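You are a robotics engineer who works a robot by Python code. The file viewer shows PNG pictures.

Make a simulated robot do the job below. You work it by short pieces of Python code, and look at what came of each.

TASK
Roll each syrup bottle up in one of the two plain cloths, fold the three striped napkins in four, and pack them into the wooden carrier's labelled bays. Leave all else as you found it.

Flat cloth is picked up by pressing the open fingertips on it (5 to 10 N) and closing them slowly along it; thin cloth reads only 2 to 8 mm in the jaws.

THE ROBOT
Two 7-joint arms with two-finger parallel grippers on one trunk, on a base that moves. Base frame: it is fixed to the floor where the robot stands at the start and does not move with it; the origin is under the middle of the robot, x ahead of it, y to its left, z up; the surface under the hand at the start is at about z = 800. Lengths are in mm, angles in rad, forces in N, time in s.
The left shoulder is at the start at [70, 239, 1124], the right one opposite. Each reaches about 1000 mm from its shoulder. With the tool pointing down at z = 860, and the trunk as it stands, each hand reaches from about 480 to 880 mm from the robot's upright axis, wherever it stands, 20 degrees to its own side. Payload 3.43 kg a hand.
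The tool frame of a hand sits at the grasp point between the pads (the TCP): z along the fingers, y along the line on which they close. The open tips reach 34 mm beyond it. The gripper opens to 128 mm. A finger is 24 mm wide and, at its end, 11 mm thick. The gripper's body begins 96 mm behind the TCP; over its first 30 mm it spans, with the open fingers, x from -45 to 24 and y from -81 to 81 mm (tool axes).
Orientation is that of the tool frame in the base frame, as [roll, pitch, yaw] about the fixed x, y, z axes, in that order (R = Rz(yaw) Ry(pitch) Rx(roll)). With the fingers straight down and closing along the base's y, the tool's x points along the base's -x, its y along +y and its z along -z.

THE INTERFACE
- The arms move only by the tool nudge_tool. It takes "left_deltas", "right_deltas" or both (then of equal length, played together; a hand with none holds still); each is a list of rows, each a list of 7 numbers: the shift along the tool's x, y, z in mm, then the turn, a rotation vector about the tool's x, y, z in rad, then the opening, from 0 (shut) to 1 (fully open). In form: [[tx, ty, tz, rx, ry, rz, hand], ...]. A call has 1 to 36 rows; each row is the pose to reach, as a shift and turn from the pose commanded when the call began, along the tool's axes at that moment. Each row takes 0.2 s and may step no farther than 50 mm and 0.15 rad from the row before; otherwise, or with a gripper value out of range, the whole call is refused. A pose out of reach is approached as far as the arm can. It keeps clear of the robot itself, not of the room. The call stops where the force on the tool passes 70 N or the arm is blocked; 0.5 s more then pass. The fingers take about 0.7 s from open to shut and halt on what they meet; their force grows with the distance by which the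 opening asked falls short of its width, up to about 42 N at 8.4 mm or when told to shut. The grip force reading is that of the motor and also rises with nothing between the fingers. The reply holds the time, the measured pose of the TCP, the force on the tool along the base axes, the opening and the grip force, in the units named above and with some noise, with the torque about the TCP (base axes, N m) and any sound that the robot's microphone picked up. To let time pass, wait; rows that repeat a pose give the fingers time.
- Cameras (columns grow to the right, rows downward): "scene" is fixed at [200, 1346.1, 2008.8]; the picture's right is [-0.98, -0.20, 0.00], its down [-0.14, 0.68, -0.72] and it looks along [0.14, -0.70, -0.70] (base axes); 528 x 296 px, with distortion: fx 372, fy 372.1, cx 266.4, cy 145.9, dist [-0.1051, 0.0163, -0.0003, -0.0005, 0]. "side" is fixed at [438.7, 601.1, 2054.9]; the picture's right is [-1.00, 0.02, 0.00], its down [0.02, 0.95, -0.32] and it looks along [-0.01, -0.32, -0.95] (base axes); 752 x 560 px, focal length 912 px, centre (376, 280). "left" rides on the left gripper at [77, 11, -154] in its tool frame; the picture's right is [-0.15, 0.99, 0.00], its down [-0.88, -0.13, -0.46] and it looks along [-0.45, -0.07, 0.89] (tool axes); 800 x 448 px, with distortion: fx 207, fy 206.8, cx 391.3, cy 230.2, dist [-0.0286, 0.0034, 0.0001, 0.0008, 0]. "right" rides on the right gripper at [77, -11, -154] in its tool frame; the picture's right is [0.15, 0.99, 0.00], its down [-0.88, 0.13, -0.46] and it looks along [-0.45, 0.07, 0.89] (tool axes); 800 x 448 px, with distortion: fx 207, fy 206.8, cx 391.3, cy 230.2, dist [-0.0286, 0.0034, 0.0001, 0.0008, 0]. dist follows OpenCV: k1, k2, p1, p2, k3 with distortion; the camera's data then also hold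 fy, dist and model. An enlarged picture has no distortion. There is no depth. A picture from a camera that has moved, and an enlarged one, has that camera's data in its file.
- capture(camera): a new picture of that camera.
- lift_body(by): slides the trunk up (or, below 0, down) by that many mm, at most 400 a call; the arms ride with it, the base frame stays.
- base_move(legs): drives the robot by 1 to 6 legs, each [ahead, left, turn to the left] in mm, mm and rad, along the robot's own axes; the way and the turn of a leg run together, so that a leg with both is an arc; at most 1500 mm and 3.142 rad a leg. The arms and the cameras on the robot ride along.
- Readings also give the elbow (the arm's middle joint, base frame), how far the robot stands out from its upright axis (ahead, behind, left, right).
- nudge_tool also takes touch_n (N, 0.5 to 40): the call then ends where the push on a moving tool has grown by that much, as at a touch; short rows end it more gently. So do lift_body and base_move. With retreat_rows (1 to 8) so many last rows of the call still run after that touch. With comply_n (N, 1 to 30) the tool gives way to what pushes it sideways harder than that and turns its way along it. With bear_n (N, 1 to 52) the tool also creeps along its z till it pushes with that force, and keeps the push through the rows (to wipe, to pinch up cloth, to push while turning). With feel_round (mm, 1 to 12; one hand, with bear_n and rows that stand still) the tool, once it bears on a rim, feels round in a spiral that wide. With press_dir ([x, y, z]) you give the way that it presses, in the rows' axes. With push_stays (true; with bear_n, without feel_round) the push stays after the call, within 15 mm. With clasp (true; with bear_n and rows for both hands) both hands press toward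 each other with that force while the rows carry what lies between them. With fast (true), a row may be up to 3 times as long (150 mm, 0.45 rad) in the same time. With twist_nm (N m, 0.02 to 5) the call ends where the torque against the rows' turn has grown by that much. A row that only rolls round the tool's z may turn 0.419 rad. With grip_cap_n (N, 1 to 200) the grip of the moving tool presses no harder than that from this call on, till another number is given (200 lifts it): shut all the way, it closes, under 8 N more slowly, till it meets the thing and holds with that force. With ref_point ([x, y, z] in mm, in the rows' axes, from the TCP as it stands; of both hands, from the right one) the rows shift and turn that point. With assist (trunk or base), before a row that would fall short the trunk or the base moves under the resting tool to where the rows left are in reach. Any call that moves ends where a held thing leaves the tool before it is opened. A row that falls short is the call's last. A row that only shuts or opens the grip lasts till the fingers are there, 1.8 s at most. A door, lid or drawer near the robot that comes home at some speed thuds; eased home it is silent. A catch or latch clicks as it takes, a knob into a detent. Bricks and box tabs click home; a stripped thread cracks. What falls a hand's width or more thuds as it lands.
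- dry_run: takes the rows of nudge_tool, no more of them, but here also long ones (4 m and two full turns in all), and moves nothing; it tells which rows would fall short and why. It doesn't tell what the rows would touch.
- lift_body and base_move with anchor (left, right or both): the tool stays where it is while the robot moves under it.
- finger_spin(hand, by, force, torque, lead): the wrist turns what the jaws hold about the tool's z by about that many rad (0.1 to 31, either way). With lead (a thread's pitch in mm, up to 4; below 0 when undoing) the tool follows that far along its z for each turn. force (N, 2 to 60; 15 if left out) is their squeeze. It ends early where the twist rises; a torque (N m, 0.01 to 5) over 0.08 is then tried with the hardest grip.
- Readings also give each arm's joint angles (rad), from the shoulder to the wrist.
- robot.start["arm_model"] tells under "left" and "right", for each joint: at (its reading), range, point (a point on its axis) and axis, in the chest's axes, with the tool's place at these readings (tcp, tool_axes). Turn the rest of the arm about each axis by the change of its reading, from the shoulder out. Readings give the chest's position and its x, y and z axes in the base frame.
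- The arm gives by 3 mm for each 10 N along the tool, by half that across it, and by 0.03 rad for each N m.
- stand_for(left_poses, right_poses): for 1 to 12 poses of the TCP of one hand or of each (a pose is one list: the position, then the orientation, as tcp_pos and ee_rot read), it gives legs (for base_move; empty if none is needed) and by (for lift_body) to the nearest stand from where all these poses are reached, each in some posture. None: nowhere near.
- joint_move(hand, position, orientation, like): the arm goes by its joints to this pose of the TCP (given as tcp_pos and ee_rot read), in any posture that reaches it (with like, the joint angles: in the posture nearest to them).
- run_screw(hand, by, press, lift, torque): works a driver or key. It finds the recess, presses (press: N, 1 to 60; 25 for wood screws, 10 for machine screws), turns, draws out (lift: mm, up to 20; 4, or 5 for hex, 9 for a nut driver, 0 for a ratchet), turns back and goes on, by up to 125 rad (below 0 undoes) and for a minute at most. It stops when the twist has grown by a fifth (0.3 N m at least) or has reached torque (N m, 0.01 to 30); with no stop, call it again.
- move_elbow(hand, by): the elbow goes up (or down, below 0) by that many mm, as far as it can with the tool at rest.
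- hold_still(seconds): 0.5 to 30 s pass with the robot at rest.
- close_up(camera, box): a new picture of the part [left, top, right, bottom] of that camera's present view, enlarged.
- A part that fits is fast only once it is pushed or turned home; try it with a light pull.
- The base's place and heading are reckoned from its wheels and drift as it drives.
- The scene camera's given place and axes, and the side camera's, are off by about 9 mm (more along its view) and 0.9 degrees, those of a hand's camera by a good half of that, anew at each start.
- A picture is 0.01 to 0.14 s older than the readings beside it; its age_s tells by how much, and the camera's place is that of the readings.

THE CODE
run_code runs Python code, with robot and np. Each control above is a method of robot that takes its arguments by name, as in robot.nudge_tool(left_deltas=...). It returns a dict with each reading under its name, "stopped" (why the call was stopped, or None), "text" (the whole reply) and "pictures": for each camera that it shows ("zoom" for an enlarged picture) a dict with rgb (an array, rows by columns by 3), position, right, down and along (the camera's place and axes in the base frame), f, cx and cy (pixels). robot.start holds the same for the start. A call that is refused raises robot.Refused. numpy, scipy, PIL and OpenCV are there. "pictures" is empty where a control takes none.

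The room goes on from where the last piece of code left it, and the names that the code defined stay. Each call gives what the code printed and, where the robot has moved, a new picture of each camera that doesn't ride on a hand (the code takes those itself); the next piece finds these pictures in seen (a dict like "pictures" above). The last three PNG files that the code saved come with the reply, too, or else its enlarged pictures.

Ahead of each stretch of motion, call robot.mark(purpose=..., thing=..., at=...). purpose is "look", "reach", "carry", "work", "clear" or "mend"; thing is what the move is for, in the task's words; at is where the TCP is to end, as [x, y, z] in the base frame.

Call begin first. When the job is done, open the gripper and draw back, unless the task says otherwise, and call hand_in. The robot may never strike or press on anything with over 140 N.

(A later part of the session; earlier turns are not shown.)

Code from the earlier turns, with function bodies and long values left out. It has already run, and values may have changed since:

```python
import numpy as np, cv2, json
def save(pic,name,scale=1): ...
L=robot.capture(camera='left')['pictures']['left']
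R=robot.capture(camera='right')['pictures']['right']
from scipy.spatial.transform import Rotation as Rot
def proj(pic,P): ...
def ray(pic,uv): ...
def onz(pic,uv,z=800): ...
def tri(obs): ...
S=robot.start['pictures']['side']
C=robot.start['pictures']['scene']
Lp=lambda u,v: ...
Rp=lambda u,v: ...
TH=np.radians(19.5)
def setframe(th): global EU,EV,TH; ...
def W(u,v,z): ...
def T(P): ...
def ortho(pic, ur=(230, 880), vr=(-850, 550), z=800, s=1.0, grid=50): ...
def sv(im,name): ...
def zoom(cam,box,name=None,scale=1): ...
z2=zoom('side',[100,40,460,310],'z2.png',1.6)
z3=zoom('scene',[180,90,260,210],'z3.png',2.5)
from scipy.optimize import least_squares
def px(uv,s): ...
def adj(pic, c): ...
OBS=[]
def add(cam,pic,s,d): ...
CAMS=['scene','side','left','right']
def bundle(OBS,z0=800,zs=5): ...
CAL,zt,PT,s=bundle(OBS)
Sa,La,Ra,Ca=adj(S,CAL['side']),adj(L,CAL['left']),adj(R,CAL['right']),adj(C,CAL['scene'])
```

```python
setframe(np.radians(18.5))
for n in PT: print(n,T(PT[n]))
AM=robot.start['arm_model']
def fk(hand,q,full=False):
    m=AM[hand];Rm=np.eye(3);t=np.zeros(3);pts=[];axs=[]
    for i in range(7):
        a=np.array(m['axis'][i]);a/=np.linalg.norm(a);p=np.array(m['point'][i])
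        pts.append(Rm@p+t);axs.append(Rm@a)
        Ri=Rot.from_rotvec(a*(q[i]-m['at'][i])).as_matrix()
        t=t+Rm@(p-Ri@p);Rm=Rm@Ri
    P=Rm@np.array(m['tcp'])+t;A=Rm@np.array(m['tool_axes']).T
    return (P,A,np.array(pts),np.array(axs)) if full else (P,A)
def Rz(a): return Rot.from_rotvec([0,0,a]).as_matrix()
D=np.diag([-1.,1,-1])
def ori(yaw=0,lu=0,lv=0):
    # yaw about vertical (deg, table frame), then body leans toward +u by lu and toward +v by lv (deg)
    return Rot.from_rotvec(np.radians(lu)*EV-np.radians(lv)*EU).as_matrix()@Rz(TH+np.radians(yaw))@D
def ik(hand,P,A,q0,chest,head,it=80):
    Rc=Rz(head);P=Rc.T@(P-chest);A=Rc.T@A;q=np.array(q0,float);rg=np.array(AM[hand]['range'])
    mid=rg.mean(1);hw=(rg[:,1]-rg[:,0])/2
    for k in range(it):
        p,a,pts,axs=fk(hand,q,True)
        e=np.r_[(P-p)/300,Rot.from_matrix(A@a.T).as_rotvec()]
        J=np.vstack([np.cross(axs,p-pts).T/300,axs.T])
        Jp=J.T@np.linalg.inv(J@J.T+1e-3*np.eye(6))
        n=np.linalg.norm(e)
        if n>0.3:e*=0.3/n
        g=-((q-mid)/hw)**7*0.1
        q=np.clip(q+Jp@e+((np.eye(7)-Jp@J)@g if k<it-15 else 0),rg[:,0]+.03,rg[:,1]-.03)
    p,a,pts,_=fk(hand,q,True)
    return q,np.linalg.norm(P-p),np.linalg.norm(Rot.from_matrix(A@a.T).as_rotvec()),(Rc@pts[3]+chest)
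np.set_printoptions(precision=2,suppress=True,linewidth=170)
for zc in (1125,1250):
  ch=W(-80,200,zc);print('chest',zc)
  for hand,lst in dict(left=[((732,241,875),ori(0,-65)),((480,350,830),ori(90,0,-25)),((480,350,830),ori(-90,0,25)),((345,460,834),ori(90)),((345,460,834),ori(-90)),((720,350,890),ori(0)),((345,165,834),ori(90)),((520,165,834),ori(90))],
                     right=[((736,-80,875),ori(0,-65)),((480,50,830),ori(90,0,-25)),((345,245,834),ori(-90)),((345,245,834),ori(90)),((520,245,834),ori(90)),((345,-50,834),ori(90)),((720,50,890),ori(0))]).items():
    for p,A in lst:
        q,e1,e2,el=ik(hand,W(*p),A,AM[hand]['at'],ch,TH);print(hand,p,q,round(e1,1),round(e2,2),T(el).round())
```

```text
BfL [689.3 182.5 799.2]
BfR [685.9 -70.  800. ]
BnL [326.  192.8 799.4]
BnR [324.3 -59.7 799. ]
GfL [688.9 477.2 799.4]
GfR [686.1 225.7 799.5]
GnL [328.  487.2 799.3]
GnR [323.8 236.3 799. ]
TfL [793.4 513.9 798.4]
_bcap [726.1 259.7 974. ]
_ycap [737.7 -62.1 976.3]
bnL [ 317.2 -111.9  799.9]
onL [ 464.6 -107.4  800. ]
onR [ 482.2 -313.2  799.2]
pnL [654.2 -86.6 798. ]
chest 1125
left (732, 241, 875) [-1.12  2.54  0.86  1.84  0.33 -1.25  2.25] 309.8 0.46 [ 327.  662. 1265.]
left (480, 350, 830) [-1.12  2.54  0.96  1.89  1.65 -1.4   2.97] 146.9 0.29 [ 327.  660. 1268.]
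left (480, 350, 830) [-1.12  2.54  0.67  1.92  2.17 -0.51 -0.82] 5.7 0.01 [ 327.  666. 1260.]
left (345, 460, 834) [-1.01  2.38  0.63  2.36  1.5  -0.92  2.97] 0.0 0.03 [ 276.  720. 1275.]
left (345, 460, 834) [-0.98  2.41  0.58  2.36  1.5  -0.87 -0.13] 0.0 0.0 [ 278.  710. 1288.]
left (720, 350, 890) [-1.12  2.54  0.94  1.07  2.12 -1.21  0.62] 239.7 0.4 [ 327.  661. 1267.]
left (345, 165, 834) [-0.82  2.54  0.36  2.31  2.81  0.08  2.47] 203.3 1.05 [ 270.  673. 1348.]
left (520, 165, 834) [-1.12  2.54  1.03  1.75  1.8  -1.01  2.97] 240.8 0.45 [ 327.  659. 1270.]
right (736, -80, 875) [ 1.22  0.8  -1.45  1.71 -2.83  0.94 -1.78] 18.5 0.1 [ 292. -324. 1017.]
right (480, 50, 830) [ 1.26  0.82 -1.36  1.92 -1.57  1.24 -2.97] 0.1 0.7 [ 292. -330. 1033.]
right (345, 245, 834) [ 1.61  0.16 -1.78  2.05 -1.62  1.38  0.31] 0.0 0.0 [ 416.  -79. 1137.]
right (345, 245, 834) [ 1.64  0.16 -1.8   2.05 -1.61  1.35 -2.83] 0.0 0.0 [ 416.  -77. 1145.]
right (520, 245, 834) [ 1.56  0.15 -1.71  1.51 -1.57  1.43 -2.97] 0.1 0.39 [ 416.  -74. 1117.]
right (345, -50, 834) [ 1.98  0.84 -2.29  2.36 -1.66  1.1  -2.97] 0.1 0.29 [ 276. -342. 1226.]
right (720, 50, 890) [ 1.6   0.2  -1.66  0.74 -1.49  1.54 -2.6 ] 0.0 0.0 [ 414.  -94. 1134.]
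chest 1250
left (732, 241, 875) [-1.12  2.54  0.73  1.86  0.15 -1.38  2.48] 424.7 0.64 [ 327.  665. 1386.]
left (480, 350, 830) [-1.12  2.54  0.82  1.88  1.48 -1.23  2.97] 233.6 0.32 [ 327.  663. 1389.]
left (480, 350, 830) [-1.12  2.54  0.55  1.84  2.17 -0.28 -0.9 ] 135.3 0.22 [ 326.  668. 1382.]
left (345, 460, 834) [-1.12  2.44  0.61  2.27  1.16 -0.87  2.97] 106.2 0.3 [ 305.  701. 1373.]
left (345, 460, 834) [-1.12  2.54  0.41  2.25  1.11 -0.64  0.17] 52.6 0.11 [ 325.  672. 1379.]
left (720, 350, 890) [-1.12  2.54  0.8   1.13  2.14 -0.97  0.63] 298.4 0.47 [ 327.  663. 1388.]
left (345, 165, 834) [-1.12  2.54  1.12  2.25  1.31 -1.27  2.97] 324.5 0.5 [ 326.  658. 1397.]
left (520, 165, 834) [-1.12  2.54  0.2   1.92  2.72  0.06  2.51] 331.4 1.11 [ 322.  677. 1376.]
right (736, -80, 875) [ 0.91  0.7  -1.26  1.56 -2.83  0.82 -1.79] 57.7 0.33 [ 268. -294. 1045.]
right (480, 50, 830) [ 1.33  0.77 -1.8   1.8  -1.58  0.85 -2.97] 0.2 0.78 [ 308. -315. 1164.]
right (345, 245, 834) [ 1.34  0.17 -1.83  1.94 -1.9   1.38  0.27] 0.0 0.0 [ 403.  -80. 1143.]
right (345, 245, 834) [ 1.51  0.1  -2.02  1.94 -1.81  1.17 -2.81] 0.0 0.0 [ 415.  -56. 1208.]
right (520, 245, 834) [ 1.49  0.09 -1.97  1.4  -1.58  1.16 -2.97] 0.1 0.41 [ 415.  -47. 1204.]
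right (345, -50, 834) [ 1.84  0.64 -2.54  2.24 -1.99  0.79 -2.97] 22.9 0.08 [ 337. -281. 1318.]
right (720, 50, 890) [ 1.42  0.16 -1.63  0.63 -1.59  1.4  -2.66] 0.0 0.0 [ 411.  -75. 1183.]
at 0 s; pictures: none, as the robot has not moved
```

```python
def slerp(A,B,t): return Rot.from_rotvec(t*Rot.from_matrix(B@A.T).as_rotvec()).as_matrix()@A
def simpath(hand,q0,wps,ch,head=None,n=8,show=True):
    head=TH if head is None else head
    q=np.array(q0,float);prev=None
    for p,A in wps:
        P=W(*p);worst=(0,0)
        if prev is None: q,e1,e2,el=ik(hand,P,A,q,ch,head)
        else:
            for t in np.linspace(0,1,n+1)[1:]:
                q,e1,e2,el=ik(hand,prev[0]+(P-prev[0])*t,slerp(prev[1],A,t),q,ch,head,it=25);worst=max(worst,(round(e1,1),round(e2,2)))
        prev=(P,A)
        if show: print(hand,np.round(p),q,round(e1,1),round(e2,2),'worst',worst,'elbow',T(el).round())
    return q
qB=[1.6,.5,-1.6,1.7,1.7,-1.4,1.0];qA=AM['right']['at']
for zc in (1125,1230):
  ch=W(-80,200,zc);print('chest',zc)
  simpath('left',qB,[((520,330,1050),ori(0,-30)),((640,259,910),ori(0,-60)),((727,259,880),ori(0,-60)),((700,270,960),ori(0,-60)),((480,350,830),ori(-90,0,30)),((345,460,834),ori(-90)),((520,460,834),ori(-90,30)),((450,350,870),ori(0)),((700,350,890),ori(0)),((690,350,840),ori(-90,-10)),((345,165,834),ori(-90)),((520,165,834),ori(-90,30))],ch)
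  simpath('right',qA,[((520,240,1010),ori(0)),((345,260,834),ori(-90)),((520,260,834),ori(-90,30)),((560,0,950),ori(-130,-30)),((650,-62,910),ori(180,-60)),((737,-62,880),ori(180,-60)),((700,-50,960),ori(180,-60)),((480,60,830),ori(-90,0,-30)),((345,-35,834),ori(-90)),((520,-35,834),ori(-90,30)),((450,60,870),ori(-160)),((690,60,890),ori(-160,-20)),((690,60,840),ori(-90,-10))],ch)
```

```text
chest 1125
left [ 520  330 1050] [ 1.98  0.62 -1.7   2.09  1.39 -1.45  1.49] 0.0 0.0 worst (0, 0) elbow [ 328.  660. 1266.]
left [640 259 910] [ 1.54  0.42 -1.81  1.94  0.39 -1.43  1.75] 0.0 0.0 worst (0, 0) elbow [ 392.  585. 1107.]
left [727 259 880] [ 1.38  0.38 -1.63  1.62  0.33 -1.24  1.52] 0.0 0.0 worst (0, 0) elbow [ 390.  567. 1045.]
left [700 270 960] [ 1.44  0.44 -1.51  1.78  0.42 -1.38  1.43] 0.0 0.0 worst (0, 0) elbow [ 387.  590. 1073.]
left [480 350 830] [ 1.49  0.86 -1.71  1.91  1.76 -0.95 -0.63] 0.0 0.0 worst (0, 0) elbow [ 291.  742. 1096.]
left [345 460 834] [ 1.54  1.   -1.73  2.36  1.44 -1.46 -0.2 ] 0.0 0.0 worst (0, 0) elbow [ 247.  781. 1113.]
left [520 460 834] [ 1.57  0.57 -1.83  1.27  1.98 -1.73 -0.89] 0.0 0.0 worst (0, 0) elbow [ 365.  644. 1118.]
left [450 350 870] [ 1.7   0.64 -1.8   2.01  1.61 -1.39  1.36] 0.0 0.0 worst (0, 0) elbow [ 349.  667. 1166.]
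left [700 350 890] [ 1.62  0.27 -1.7   0.91  1.68 -1.51  0.63] 0.0 0.0 worst (0, 0) elbow [ 409.  522. 1143.]
left [690 350 840] [ 1.54  0.39 -1.68  1.21  1.46 -1.34 -0.73] 0.0 0.0 worst (0, 0) elbow [ 396.  572. 1111.]
left [345 165 834] [ 1.57  0.2  -1.73  2.07  1.49 -1.43  0.31] 0.0 0.0 worst (0, 0) elbow [ 414.  492. 1119.]
left [520 165 834] [ 1.5   0.02 -1.72  0.96  2.02 -1.72 -0.63] 0.0 0.0 worst (0, 0) elbow [ 416.  414. 1091.]
right [ 520  240 1010] [ 1.89  0.15 -1.72  1.47 -1.24  1.51 -1.86] 0.0 0.0 worst (0, 0) elbow [ 396.  -74. 1256.]
right [345 260 834] [ 1.72  0.1  -1.88  2.02 -1.56  1.24  0.32] 0.0 0.0 worst (0, 0) elbow [ 414.  -52. 1180.]
right [520 260 834] [ 1.53 -0.05 -1.79  0.88 -1.04  1.7  -0.66] 0.0 0.0 worst (0, 0) elbow [ 413.   15. 1100.]
right [560   0 950] [ 1.82  0.75 -1.82  2.06 -1.96  1.3   0.51] 0.0 0.0 worst (0, 0) elbow [ 314. -310. 1200.]
right [650 -62 910] [ 1.34  0.89 -1.53  2.02 -2.79  1.16  1.4 ] 0.0 0.0 worst (0, 0) elbow [ 275. -353. 1057.]
right [737 -62 880] [ 1.3   0.76 -1.51  1.69 -2.78  0.98  1.31] 0.0 0.0 worst (0, 0) elbow [ 309. -313. 1038.]
right [700 -50 960] [ 1.45  0.81 -1.53  1.88 -2.66  1.13  1.32] 0.0 0.0 worst (0, 0) elbow [ 304. -329. 1087.]
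right [480  60 830] [ 1.48  0.84 -1.7   1.91 -1.41  0.96 -0.59] 0.0 0.0 worst (0, 0) elbow [ 297. -337. 1092.]
right [345 -35 834] [ 1.56  0.92 -1.74  2.36 -1.7   1.45 -0.12] 0.0 0.0 worst (0, 0) elbow [ 273. -362. 1115.]
right [520 -35 834] [ 1.59  0.53 -1.86  1.28 -1.13  1.71 -0.86] 0.0 0.0 worst (0, 0) elbow [ 374. -229. 1123.]
right [450  60 870] [ 1.73  0.6  -1.84  2.   -1.52  1.36  1.03] 0.0 0.0 worst (0, 0) elbow [ 355. -257. 1176.]
right [690  60 890] [ 1.64  0.44 -1.73  1.4  -1.78  1.26  0.67] 0.0 0.0 worst (0, 0) elbow [ 389. -194. 1148.]
right [690  60 840] [ 1.56  0.37 -1.71  1.2  -1.66  1.32 -0.72] 0.0 0.0 worst (0, 0) elbow [ 399. -164. 1117.]
chest 1230
left [ 520  330 1050] [ 1.76  0.62 -1.73  2.15  1.14 -1.43  1.58] 0.0 0.0 worst (0, 0) elbow [ 349.  662. 1293.]
left [640 259 910] [ 1.3   0.41 -1.77  1.83  0.17 -1.38  1.73] 0.0 0.0 worst (0, 0) elbow [ 377.  581. 1114.]
left [727 259 880] [ 1.16  0.34 -1.57  1.49  0.13 -1.15  1.52] 0.0 0.0 worst (0, 0) elbow [ 368.  552. 1065.]
left [700 270 960] [ 1.19  0.42 -1.45  1.71  0.2  -1.32  1.4 ] 0.0 0.0 worst (0, 0) elbow [ 366.  582. 1085.]
left [480 350 830] [ 1.39  0.8  -1.85  1.81  1.69 -0.77 -0.71] 0.0 0.0 worst (0, 0) elbow [ 301.  725. 1163.]
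left [345 460 834] [ 1.3   0.97 -1.76  2.27  1.18 -1.36 -0.21] 0.0 0.0 worst (0, 0) elbow [ 246.  773. 1152.]
left [520 460 834] [ 1.37  0.53 -1.76  1.16  1.84 -1.67 -0.96] 0.0 0.0 worst (0, 0) elbow [ 365.  627. 1148.]
left [450 350 870] [ 1.44  0.63 -1.74  1.96  1.37 -1.38  1.36] 0.0 0.0 worst (0, 0) elbow [ 349.  665. 1176.]
left [700 350 890] [ 1.45  0.25 -1.63  0.85  1.54 -1.42  0.61] 0.0 0.0 worst (0, 0) elbow [ 408.  513. 1176.]
left [690 350 840] [ 1.37  0.36 -1.64  1.12  1.34 -1.24 -0.76] 0.0 0.0 worst (0, 0) elbow [ 392.  558. 1146.]
left [345 165 834] [ 1.31  0.21 -1.75  1.99  1.24 -1.47  0.25] 0.0 0.0 worst (0, 0) elbow [ 398.  496. 1114.]
left [520 165 834] [ 1.33 -0.03 -1.69  0.8   1.86 -1.68 -0.74] 0.0 0.0 worst (0, 0) elbow [ 402.  392. 1123.]
right [ 520  240 1010] [ 1.7   0.16 -1.72  1.53 -1.43  1.45 -1.8 ] 0.0 0.0 worst (0, 0) elbow [ 413.  -79. 1282.]
right [345 260 834] [ 1.42  0.12 -1.86  1.94 -1.83  1.34  0.3 ] 0.0 0.0 worst (0, 0) elbow [ 411.  -61. 1155.]
right [520 260 834] [ 1.34 -0.11 -1.74  0.71 -1.23  1.66 -0.76] 0.0 0.0 worst (0, 0) elbow [ 398.   40. 1128.]
right [560   0 950] [ 1.56  0.75 -1.78  2.04 -2.2   1.28  0.56] 0.0 0.0 worst (0, 0) elbow [ 323. -310. 1220.]
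right [650 -62 910] [ 1.03  0.84 -1.4   1.92 -2.83  1.09  1.39] 37.1 0.18 worst (np.float64(37.1), np.float64(0.18)) elbow [ 256. -339. 1075.]
right [737 -62 880] [ 1.08  0.71 -1.43  1.57 -2.83  0.88  1.36] 26.2 0.14 worst (np.float64(35.9), np.float64(0.17)) elbow [ 297. -294. 1070.]
right [700 -50 960] [ 1.25  0.78 -1.52  1.81 -2.83  1.05  1.4 ] 7.5 0.04 worst (np.float64(24.4), np.float64(0.13)) elbow [ 298. -320. 1127.]
right [480  60 830] [ 1.35  0.79 -1.79  1.81 -1.49  0.8  -0.67] 0.0 0.0 worst (0, 0) elbow [ 303. -322. 1150.]
right [345 -35 834] [ 1.31  0.9  -1.77  2.27 -1.96  1.38 -0.14] 0.0 0.0 worst (0, 0) elbow [ 269. -355. 1147.]
right [520 -35 834] [ 1.39  0.49 -1.79  1.16 -1.28  1.65 -0.92] 0.0 0.0 worst (0, 0) elbow [ 374. -213. 1151.]
right [450  60 870] [ 1.47  0.6  -1.79  1.95 -1.75  1.35  1.03] 0.0 0.0 worst (0, 0) elbow [ 357. -255. 1185.]
right [690  60 890] [ 1.46  0.42 -1.71  1.35 -1.94  1.18  0.68] 0.0 0.0 worst (0, 0) elbow [ 389. -187. 1180.]
right [690  60 840] [ 1.4   0.33 -1.72  1.11 -1.76  1.2  -0.74] 0.0 0.0 worst (0, 0) elbow [ 397. -149. 1156.]
at 0 s; pictures: none, as the robot has not moved
```

```python
from scipy.interpolate import PchipInterpolator, CubicHermiteSpline
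ZT=799.
ST=dict(robot.start);GR=dict(left=128.,right=128.)
def upd(r):
    ST.update({k:v for k,v in r.items() if k!='pictures'});return r
def pose(h): return np.array(ST[h+'_tcp_pos'],float),Rot.from_euler('xyz',ST[h+'_ee_rot']).as_matrix()
def tp(h): return T(pose(h)[0])
def rep(r=None):
    if r is not None and r.get('stopped'): print('STOPPED:',r['stopped'])
    for h in('left','right'):
        print(h,tp(h).round(1),'F',T(ST[h+'_wrist_force']).round(1),'gap',ST[h+'_finger_gap'],'gf',ST[h+'_gripper_force'],'q',np.round(ST[h+'_joint angles'],2))
    if r is not None:
        for k in r:
            if 'sound' in k or 'heard' in k: print(k,r[k])
def ang(A,B): return np.linalg.norm(Rot.from_matrix(B@A.T).as_rotvec())
def plan(keys,v=40,w=0.12,nmin=None):
    """keys: {hand:[(uvz or None,A or None,grip_mm or None),...]} same count; returns {hand:[(P,A,g)...]}"""
    K={}
    for h,l in keys.items():
        P,A=pose(h);k=[(P,A,GR[h])]
        for p,a,g in l: k.append((k[-1][0] if p is None else W(*p),k[-1][1] if a is None else a,k[-1][2] if g is None else g))
        K[h]=k
    n=len(next(iter(K.values())))-1
    vs=np.broadcast_to(v,(n,))
    dur=np.array([max(max(np.linalg.norm(k[i+1][0]-k[i][0])/vs[i],ang(k[i][1],k[i+1][1])/w,1) for k in K.values()) for i in range(n)])
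    if nmin is not None: dur=np.maximum(dur,nmin)
    dur[0]+=.5;dur[-1]+=.7
    for tries in range(40):
        t=np.r_[0,np.cumsum(dur)];N=int(np.ceil(t[-1]));t*=N/t[-1];ts=np.arange(1,N+1);out={};ok=True
        def spl(y):
            d=PchipInterpolator(t,y).derivative()(t);d[0]*=.35;d[-1]*=.2
            return CubicHermiteSpline(t,y,d)(ts)
        for h,k in K.items():
            Ps=np.array([W(*x) for x in spl(np.array([T(x[0]) for x in k]))])
            cum=np.r_[0,np.cumsum([ang(k[i][1],k[i+1][1])+1e-6 for i in range(n)])];ss=spl(cum)
            gs=np.interp(ts,t,[x[2] for x in k]);o=[]
            for P,s_,g in zip(Ps,ss,gs):
                i=min(max(np.searchsorted(cum,s_)-1,0),n-1)
                o.append((P,slerp(k[i][1],k[i+1][1],np.clip((s_-cum[i])/(cum[i+1]-cum[i]),0,1)),g))
            pr=k[0]
            for j,x in enumerate(o):
                if np.linalg.norm(x[0]-pr[0])>48 or ang(x[1],pr[1])>0.144:
                    ok=False;i=min(np.searchsorted(t,ts[j]-.5)-1,n-1);dur[i]*=1.02
                pr=x
            out[h]=o
        if ok: return out
    raise Exception('plan failed')
def rows_of(h,seq,ref=None):
    P0,A0=pose(h) if ref is None else ref
    return [[*map(float,A0.T@(P-P0)),*map(float,Rot.from_matrix(A0.T@A).as_rotvec()),float(np.clip(g/128,0,1))] for P,A,g in seq]
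def dry(pl):
    n=len(next(iter(pl.values())));idx=np.arange(n) if n<=36 else np.unique(np.linspace(0,n-1,36).round().astype(int))
    r=robot.dry_run(**{h+'_deltas':rows_of(h,[s[i] for i in idx]) for h,s in pl.items()});print(n,'rows;',r['text'][:700]);return r
def play(pl,**kw):
    n=len(next(iter(pl.values())));nc=int(np.ceil(n/36));cuts=np.linspace(0,n,nc+1).round().astype(int);ref={h:None for h in pl}
    for a,b in zip(cuts[:-1],cuts[1:]):
        r=upd(robot.nudge_tool(**{h+'_deltas':rows_of(h,s[a:b],ref[h]) for h,s in pl.items()},**kw))
        for h,s in pl.items(): GR[h]=s[b-1][2];ref[h]=s[b-1][:2]
        if r['stopped']: break
    return r
def mark(purpose,thing,p): robot.mark(purpose=purpose,thing=thing,at=[float(x) for x in W(*p)])
def cap(cam): return adj(robot.capture(camera=cam)['pictures'][cam],CAL[cam])
def zoom(cam,box,name=None,scale=1):
    z=adj(robot.close_up(camera=cam,box=[int(b) for b in box])['pictures']['zoom'],CAL[cam])
    if name: save(z,name,scale)
    return z
def drive(u,v,head=None,**kw):
    head=TH if head is None else head
    x,y,h=ST['robot x, y, heading'];d=(Rz(-h)@(W(u,v,0)-[x,y,0]))[:2];th=head-h
    M=np.eye(2) if abs(th)<1e-4 else np.array([[np.sin(th),-(1-np.cos(th))],[1-np.cos(th),np.sin(th)]])/th
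    a=np.linalg.solve(M,d);return upd(robot.base_move(legs=[[float(a[0]),float(a[1]),float(th)]],**kw))
mark('reach','syrup bottle',(522,240,1010))
r=drive(-80,200);print(r['text']);rep(r)
R1=cap('right');L1=cap('left');save(R1,'R1.png',1.5);save(L1,'L1.png',1.5)
```

```text
time: 1.5
left_tcp_pos: [122.8, 702.9, 1101.2]
left_ee_rot: [-3.133, 0.0, -2.815]
left_wrist_force: [0.5, 0.6, -1.0]
left_wrist_torque: [-0.08, 0.1, 0.0]
left_finger_gap: 128.0
left_gripper_force: 0.0
left_joint angles: [-0.103, 2.159, 0.304, 2.072, 2.169, -1.433, 0.585]
left_elbow: [-208.0, 760.0, 1365.0]
right_tcp_pos: [417.1, 391.4, 1011.4]
right_ee_rot: [-3.135, -0.002, -2.819]
right_wrist_force: [-1.7, 0.9, 0.5]
right_wrist_torque: [-0.17, -0.29, -0.01]
right_finger_gap: 128.0
right_gripper_force: 0.0
right_joint angles: [1.735, 0.162, -1.478, 1.477, -1.419, 1.707, -1.808]
right_elbow: [414.0, 54.0, 1197.0]
trunk travel left (down, up): [-604.0, 336.0]
robot x, y, heading: [-139.2, 156.8, 0.327]
stands out: [650.0, 300.0, 680.0, 340.0]
chest position: [-141.0, 163.8, 1124.9]
chest axes: [[0.9479, 0.3187, -0.0002], [-0.3187, 0.9479, -0.0037], [-0.001, 0.0036, 1.0]]
left [ 339.5  627.6 1101.2] F [ 0.7  0.4 -1. ] gap 128.0 gf 0.0 q [-0.1   2.16  0.3   2.07  2.17 -1.43  0.58]
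right [ 519.7  238.8 1011.4] F [-1.3  1.4  0.5] gap 128.0 gf 0.0 q [ 1.74  0.16 -1.48  1.48 -1.42  1.71 -1.81]
at 2 s; pictures: scene, side, R1.png, L1.png
```

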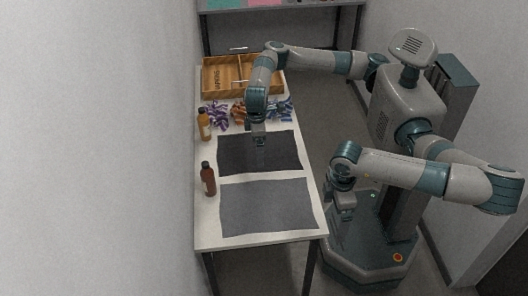

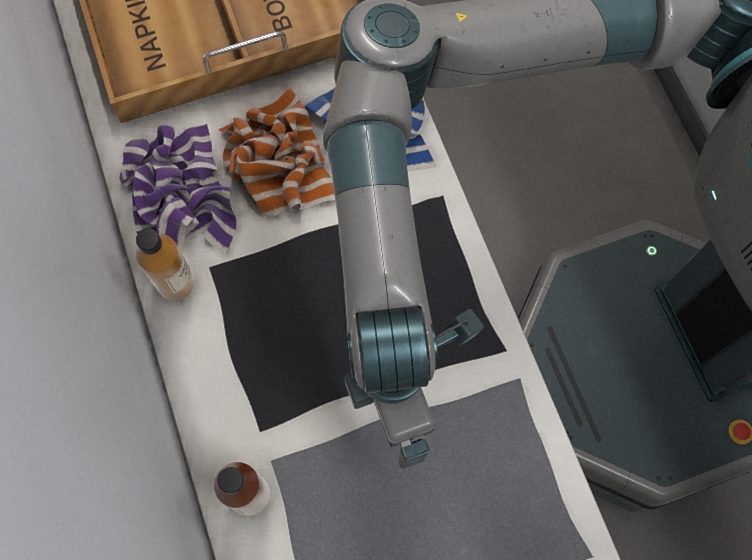

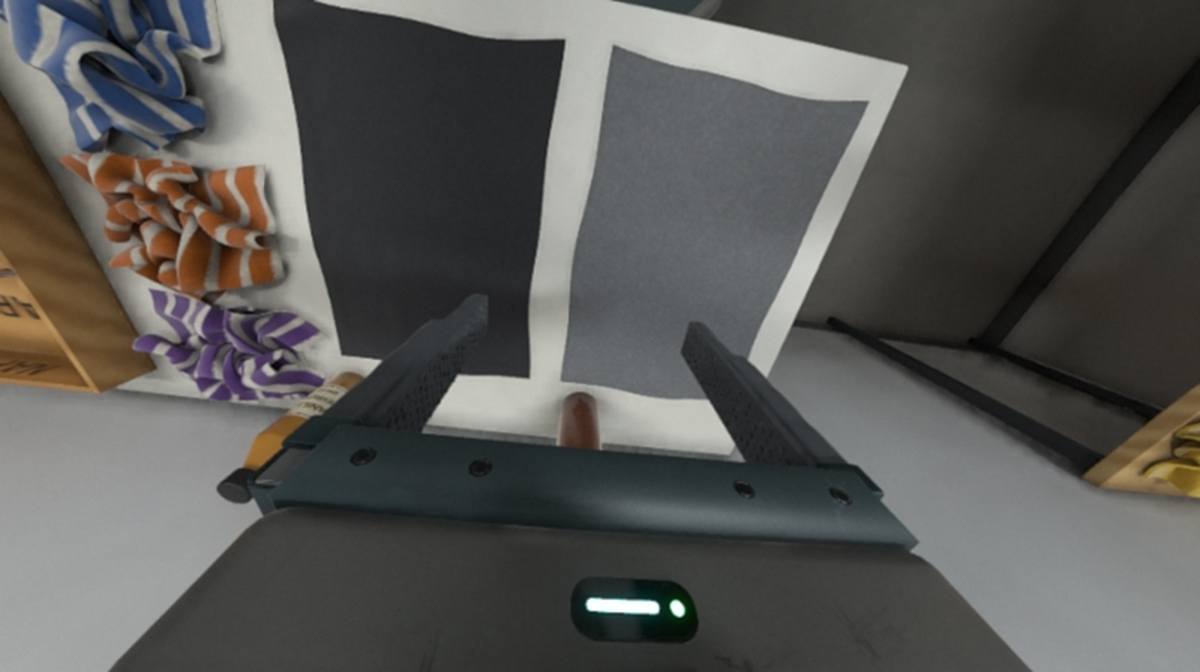

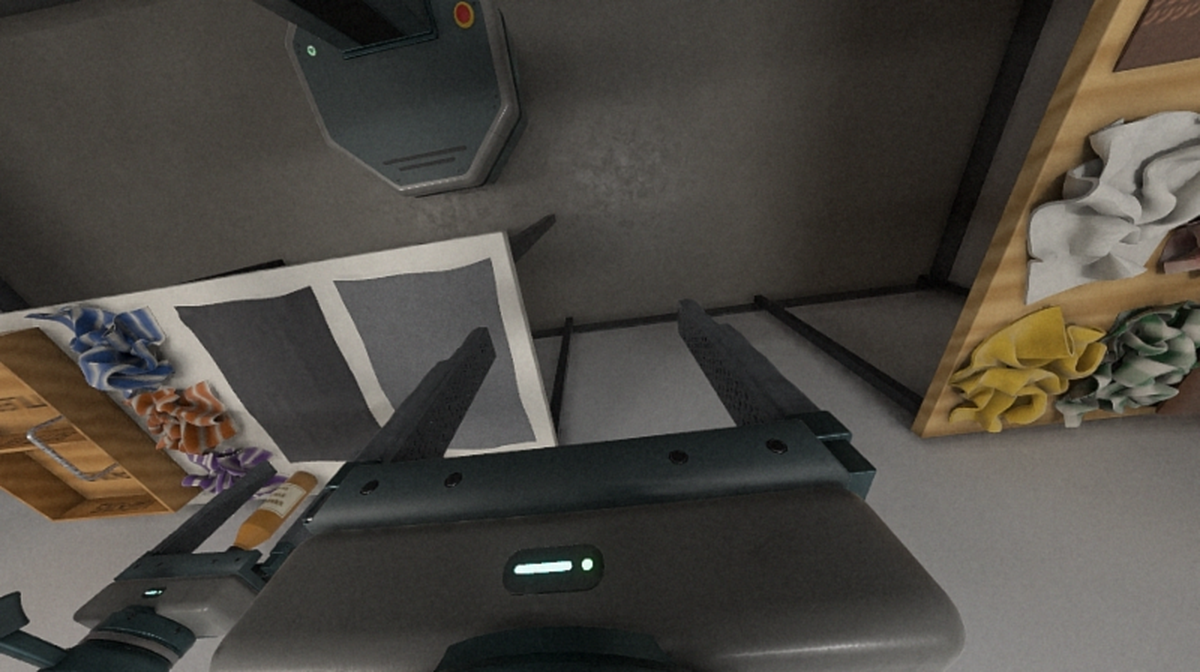

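```python
R1r=robot.capture(camera='right')['pictures']['right'];L1r=robot.capture(camera='left')['pictures']['left']
add('right',R1r,1.5,dict(BnL=(565,39),BfL=(529,378),GnR=(612,44),GfR=(561,381),GnL=(870,101),onL=(265,164),onR=(58,158),BfR=(341,354),pnL=(322,333),_ycap=(230,491)))
add('left',L1r,1.5,dict(BnR=(176,307),BnL=(311,287),GnR=(332,281),GnL=(491,258),GfL=(537,441),BfR=(289,463)))
CAL,zt,PT,s=bundle(OBS)
for c in CAL: print(c,CAL[c][:3],np.degrees(CAL[c][3:]))
print(zt,np.sqrt(np.mean(s.fun**2)))
for n in PT: print(n,T(PT[n]))
def dots(pic,pts,name=None,scale=1,col=(255,0,0)):
    im=cv2.resize(pic['rgb'].astype(np.uint8),None,fx=scale,fy=scale,interpolation=cv2.INTER_CUBIC)
    for q in proj(pic,np.array(pts)).reshape(-1,2):
        q=(q+.5)*scale-.5
        if np.all(np.abs(q)<5000): cv2.circle(im,(int(round(q[0])),int(round(q[1]))),1,col,-1)
    if name: sv(im,name)
    return im
P,A=pose('right')
z=zoom('right',[270,170,520,310]);
dots(z,[P+A@np.array([x,y,zz]) for x in(-12,12) for y in(-75,-64,64,75) for zz in(34,0)],'a.png',1.6)
def circ(c,r,z): return [W(c[0]+r*np.cos(a),c[1]+r*np.sin(a),z) for a in np.linspace(0,6.28,40)]
yb=T(PT['_ycap']);bb=T(PT['_bcap'])
z=zoom('side',[110,210,230,310]);dots(z,circ(yb,27,800)+circ(yb,27,925)+circ(yb,14,yb[2]),'b.png',1)
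z=zoom('left',[140,290,250,380]);dots(z,circ(yb,27,800)+circ(yb,27,925)+circ(yb,14,yb[2]),'c.png',1.3)
pl=plan(dict(right=[((600,20,960),ori(0,-40),None),((660,-62,902),ori(0,-70),100),((722,-62,879),ori(0,-70),100)]))
dry(pl);
```

```text
scene [ 2.95  1.61 11.66] [-1.13  0.1   1.03]
side [ 5.78 -2.29  8.36] [-0.3  -0.32  0.23]
left [ 5.64  1.13 -8.03] [0.13 0.11 0.01]
right [-0.55  5.66  5.66] [0.47 0.59 0.85]
801.8017656089299 0.876990745725352
BfL [690.2  184.83 802.32]
BfR [686.39 -65.98 803.21]
BnL [330.4  195.64 802.59]
BnR [328.35 -54.56 802.14]
GfL [689.98 479.06 803.1 ]
GfR [687.35 227.91 802.97]
GnL [331.05 490.24 802.93]
GnR [327.85 238.08 802.41]
TfL [793.47 514.37 802.59]
_bcap [726.86 260.5  975.2 ]
_ycap [737.77 -61.63 974.8 ]
bnL [ 321.29 -106.3   803.23]
onL [ 467.52 -102.    802.26]
onR [ 486.17 -301.36  811.22]
pnL [655.43 -82.34 802.45]
14 rows; right hand would fall short: row 10, 11, 12, 13, 14 (row 10: joint 5 at its end (1 is at the shoulder); short by 6.0 mm and 0.035 rad; another posture of the arm reaches the last pose; with assist the robot looks for a place from which the rows are in reach)
at 2 s; pictures: scene, side, a.png, b.png, c.png
```

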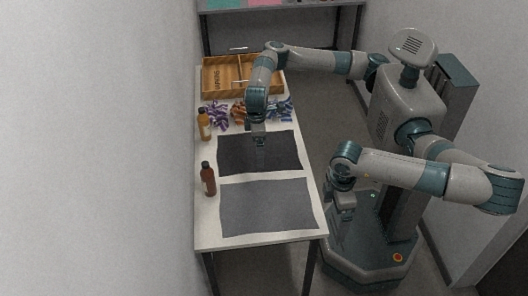

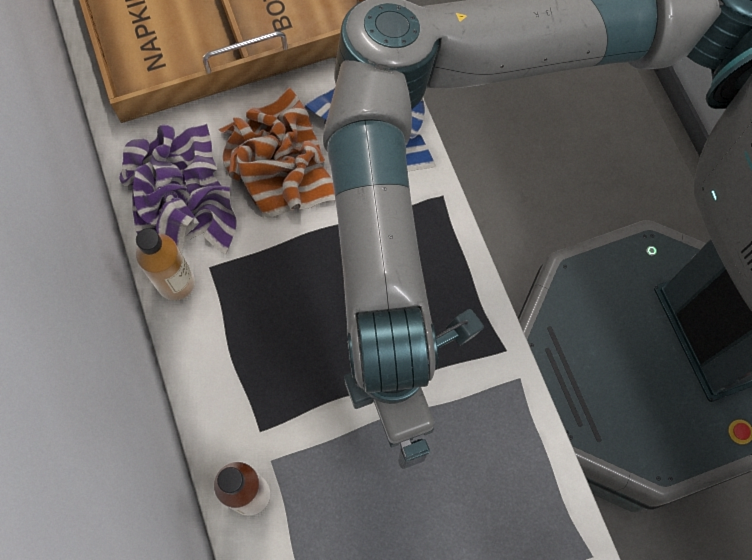

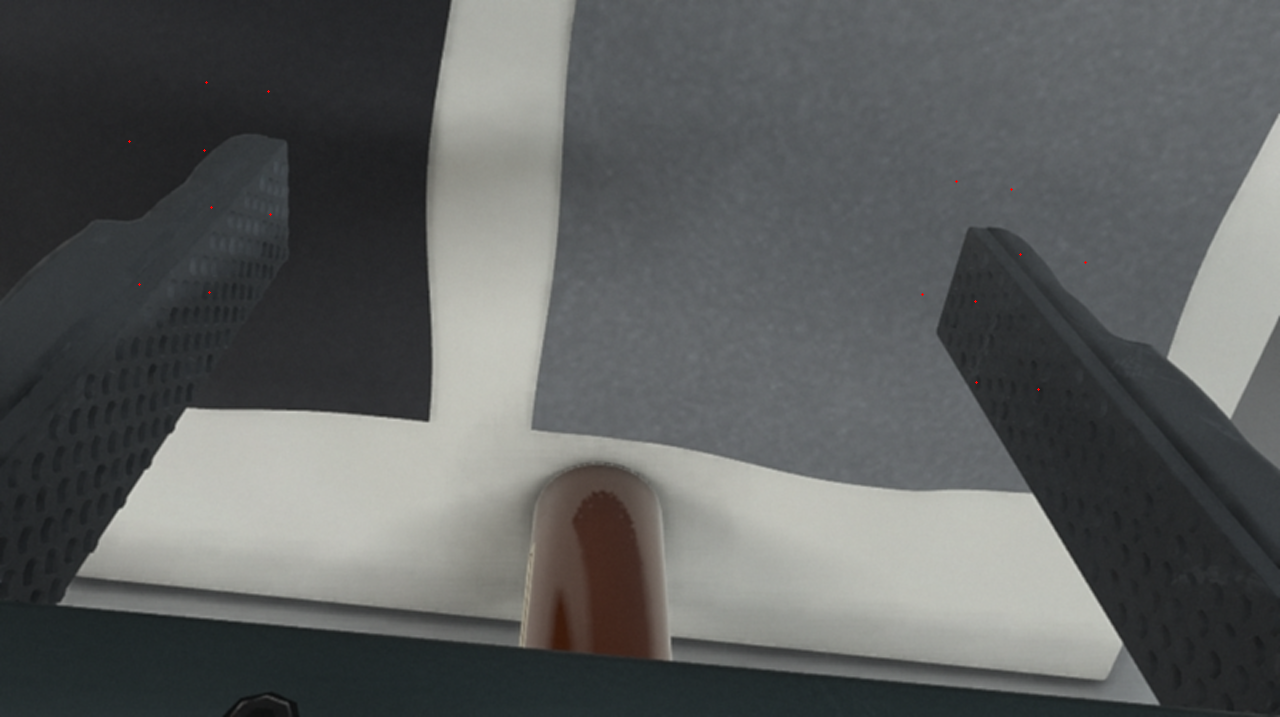

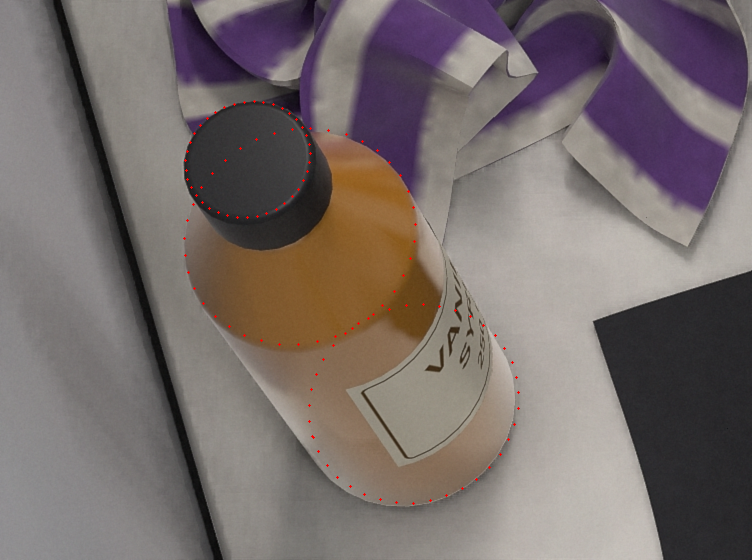

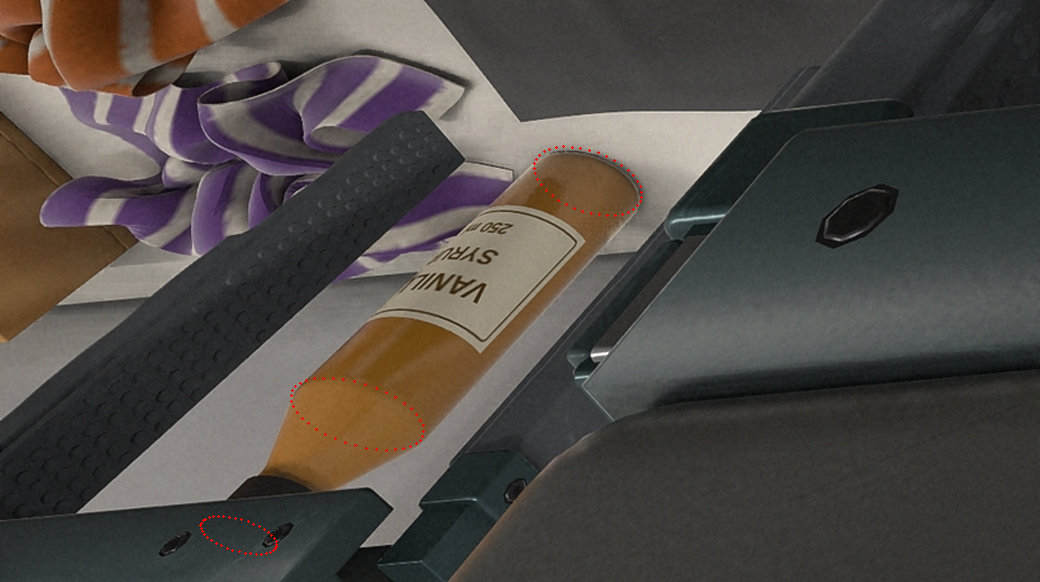

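```python
def rawzoom(cam,box): return robot.close_up(camera=cam,box=[int(b) for b in box])['pictures']['zoom']
RAW={c:robot.capture(camera=c)['pictures'][c] for c in CAMS}
def corner_obs(cam,P,half=30,win=40):
    full=adj(RAW[cam],CAL[cam]);c=proj(full,P);H,Wd=full['rgb'].shape[:2]
    if not(8<c[0]<Wd-8 and 8<c[1]<H-8): return None
    hw=Wd/12;hh=H/12
    x0=np.clip(c[0]-hw,0,Wd-2*hw);y0=np.clip(c[1]-hh,0,H-2*hh)
    z=rawzoom(cam,[x0,y0,x0+2*hw,y0+2*hh]);q=proj(adj(z,CAL[cam]),P)
    g=cv2.GaussianBlur(cv2.cvtColor(z['rgb'].astype(np.uint8),cv2.COLOR_RGB2GRAY).astype(np.float32),(0,0),1.2)
    m=np.zeros(g.shape,np.uint8);cv2.circle(m,(int(q[0]),int(q[1])),22,255,-1)
    k=cv2.goodFeaturesToTrack(g,1,0.1,5,mask=m,blockSize=9)
    if k is None: return None
    k=cv2.cornerSubPix(g,k.astype(np.float32),(10,10),(-1,-1),(3,40,0.01))[0,0]
    return z,k
NEW=[];tiles=[]
vis=dict(scene='BfL BnL BnR GfL GfR GnL GnR BfR TfL',side='BfL BfR BnL BnR GfR GnR',left='BnR BnL GnR GnL GfL BfR',right='BnL BfL GnR GfR GnL BfR')
def tile(z,k,lab):
    im=cv2.copyMakeBorder(z['rgb'].astype(np.uint8),60,60,60,60,0);x,y=int(round(k[0])),int(round(k[1]))
    t=cv2.resize(im[y+20:y+100,x+20:x+100],None,fx=2,fy=2);cv2.circle(t,(int(80+2*(k[0]-x)),int(80+2*(k[1]-y))),2,(255,0,0),-1);cv2.putText(t,lab,(2,12),0,.45,(255,255,0),1);return t
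for cam in CAMS:
    for n in vis[cam].split():
        o=corner_obs(cam,PT[n])
        if o: NEW.append((cam,o[0],n,o[1]));tiles.append(tile(o[0],o[1],cam+' '+n))
while len(tiles)%8: tiles.append(tiles[0]*0)
sv(np.vstack([np.hstack(tiles[i:i+8]) for i in range(0,len(tiles),8)]),'a.png')
zR=rawzoom('right',[270,170,520,310]);zL=rawzoom('left',[270,170,520,310]);save(zL,'b.png',1.6)
```

```text
at 2 s; pictures: a.png, b.png
```

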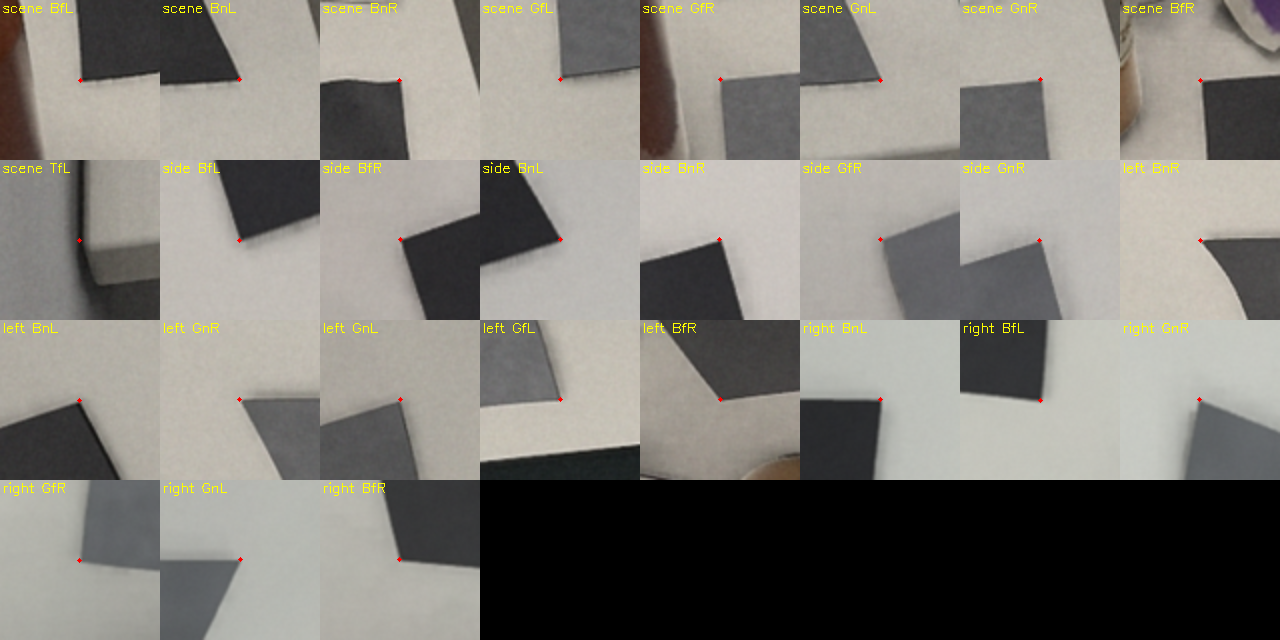

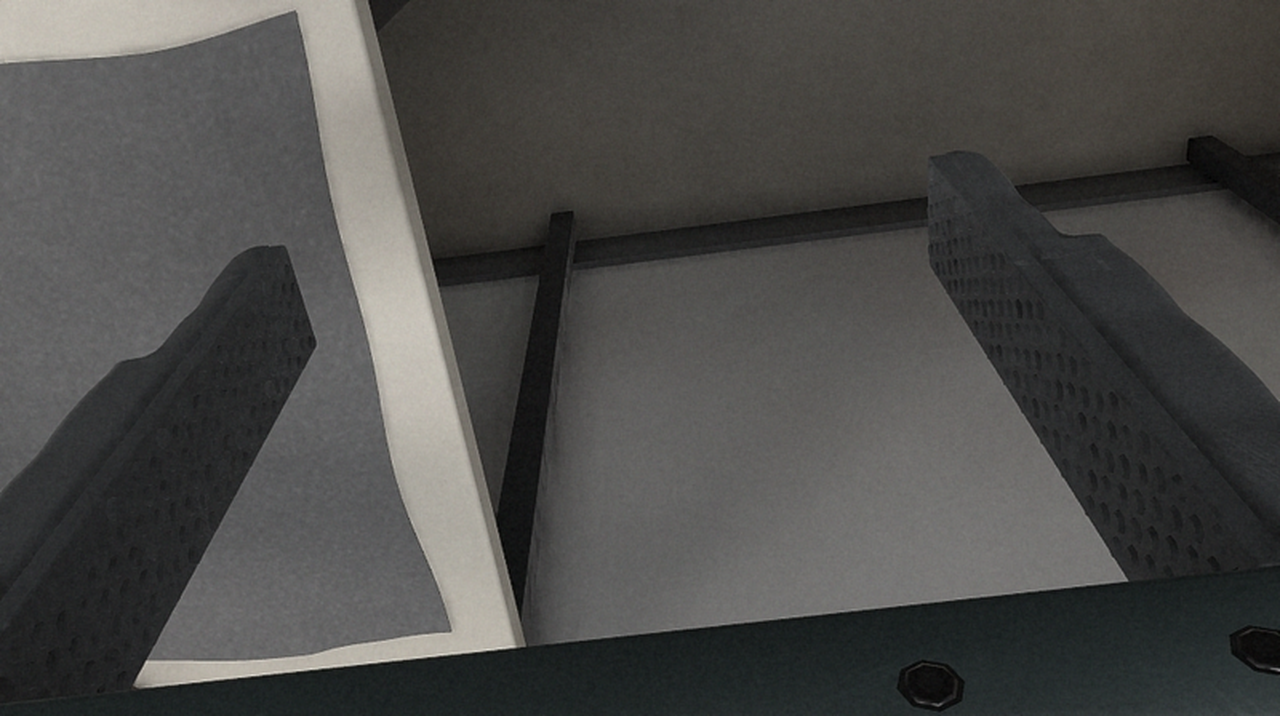

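```python
TIPS=[]
for cam,z,d in(('right',zR,{(1,1):(969,228),(-1,1):(937,331),(1,-1):(287,142),(-1,-1):(288,259)}),('left',zL,{(1,1):(929,157),(-1,1):(930,264),(1,-1):(286,246),(-1,-1):(316,344)})):
    P,A=pose(cam)
    for (sx,sy),uv in d.items(): TIPS.append((cam,z,P,A,sx,sy,px(uv,1.6)))
OLD=[o for o in OBS if (o[1] is L or o[1] is R) and o[2] not in('onR','pnL','bnL','onL')]
CUR=[o for o in OBS if o[2][0]=='_' and not(o[1] is L or o[1] is R)]+[o for o in NEW if o[2]!='TfL']+[o for o in OBS if o[2]=='TfL' and o[0]=='scene']
def moved(pic,o):
    q=dict(pic);Rm=Rot.from_rotvec(o[3:]).as_matrix();q['position']=Rm@pic['position']+o[:3]
    for k in('right','down','along'): q[k]=Rm@pic[k]
    return q
def bundle2(z0=800,zs=4):
    names=sorted({o[2] for o in OLD+CUR});x0=np.r_[np.zeros(24),z0,np.zeros(6),12,np.ravel([PT[n] for n in names])]
    def f(x):
        r=[]
        for i,c in enumerate(CAMS):
            k=1 if i<2 else .55
            r+=list(x[6*i:6*i+3]/(6*k))+list(x[6*i+3:6*i+6]/(0.01*k))
        r.append((x[24]-z0)/zs);od=x[25:31];r+=list(od/[5,5,1,.002,.002,.008]);r.append((x[31]-12)/.7)
        P=x[32:].reshape(-1,3)
        for n,p in zip(names,P):
            if n[0]!='_': r.append((p[2]-x[24]-1)/.7)
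        for lst,old in((OLD,1),(CUR,0)):
            for cam,pic,n,uv in lst:
                i=CAMS.index(cam);q=adj(pic,x[6*i:6*i+6])
                if old:q=moved(q,od)
                r+=list((proj(q,P[names.index(n)])-uv)/(0.7 if 'dist' in pic or pic['f']<1000 else 1.5))
        for cam,z,P0,A,sx,sy,uv in TIPS:
            i=CAMS.index(cam);r+=list((proj(adj(z,x[6*i:6*i+6]),P0+A@np.array([sx*x[31],sy*64,34]))-uv)/3)
        return np.array(r)
    s=least_squares(f,x0,loss='soft_l1')
    return {c:s.x[6*i:6*i+6] for i,c in enumerate(CAMS)},s.x[24],dict(zip(names,s.x[32:].reshape(-1,3))),s
CAL,zt,PT2,s=bundle2();PT.update(PT2)
for c in CAL: print(c,CAL[c][:3],np.degrees(CAL[c][3:]))
print(zt,np.sqrt(np.mean(s.fun**2)),s.x[25:28],np.degrees(s.x[28:31]),s.x[31],s.fun[-16:])
for n in PT2: print(n,T(PT[n]))
def ori2(az,tilt,yaw=0):
    # tool points toward azimuth az (deg from +u), tilted by tilt from straight down
    return Rz(np.radians(az))@ori(yaw,-tilt)
yb=T(PT['_ycap'])
for az in (15,25):
    A=ori2(az,70);ax=W(yb[0],yb[1],876)
    pl=plan(dict(right=[((580,-10,970),ori2(az/2,40),None),(T(ax-A[:,2]*85),A,100),(T(ax-A[:,2]*16),A,100)]))
    dry(pl);
```

```text
scene [ 2.41  0.64 16.46] [-1.1   0.36  0.98]
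side [ 5.08 -3.97 12.57] [-0.14 -0.04  0.37]
left [ 2.52 -4.57 -7.64] [ 0.3  -0.01  0.08]
right [-2.87 -1.77  4.67] [0.71 0.41 0.94]
797.9711027860734 0.7485957165866453 [ 1.32 -2.23  1.09] [ 0.03 -0.01 -0.04] 11.522209168922593 [ 0.09 -0.25 -0.05  0.42  0.03 -0.34 -0.08 -0.63 -0.42 -0.1  -0.24 -0.04  0.18  0.01  0.52  0.24]
BfL [683.31 181.63 798.68]
BfR [679.87 -71.27 799.05]
BnL [321.61 192.25 798.47]
BnR [319.08 -60.5  799.2 ]
GfL [684.66 476.77 798.92]
GfR [681.28 223.25 799.15]
GnL [323.26 487.28 798.71]
GnR [319.79 234.21 799.64]
TfL [787.55 509.93 798.93]
_bcap [720.64 255.87 972.32]
_ycap [730.49 -66.88 971.45]
15 rows; every row is in reach
15 rows; every row is in reach
at 2 s; pictures: scene, side
```

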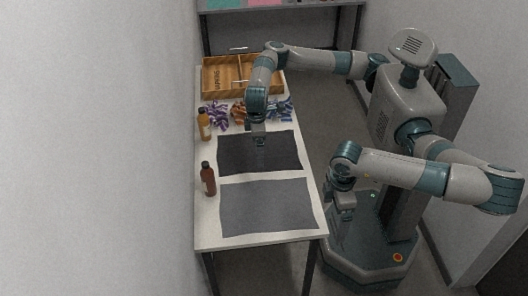

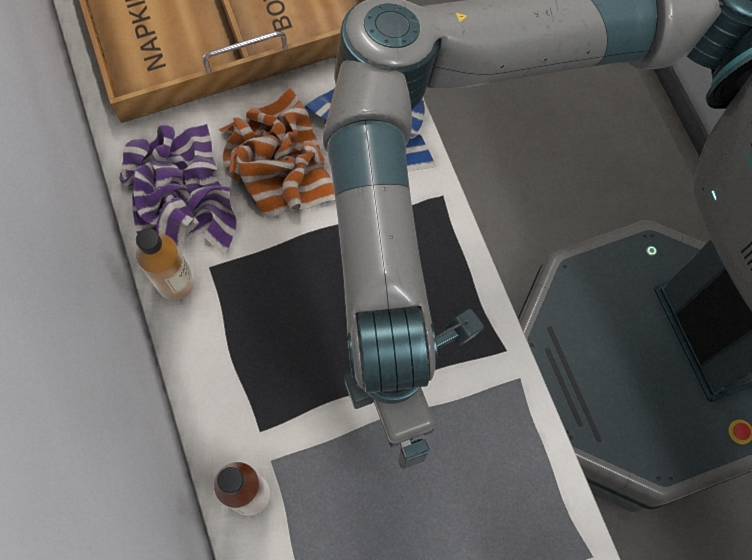

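```python
ZT=798.
Ag=ori2(13,65);ax=W(yb[0],yb[1],876)
pl=plan(dict(right=[((575,20,985),ori2(6,35),None),(T(ax-Ag[:,2]*90),Ag,100)]))
r=dry(pl)
mark('reach','yellow syrup bottle',T(ax-Ag[:,2]*16))
r=play(pl);rep(r)
p=cap('right');dots(p,circ(yb,27,ZT)+circ(yb,27,ZT+125),'a.png',1.6);
```

```text
12 rows; every row is in reach
left [ 340.7  625.2 1101.9] F [ 0.3  0.3 -0.4] gap 128.0 gf 0.0 q [-0.1   2.16  0.3   2.07  2.17 -1.44  0.58]
right [651.3 -86.9 913.2] F [1.8 1.2 1.4] gap 99.9 gf 0.0 q [ 1.31  1.03 -1.54  2.   -2.85  0.78 -1.85]
at 5 s; pictures: scene, side, a.png
```

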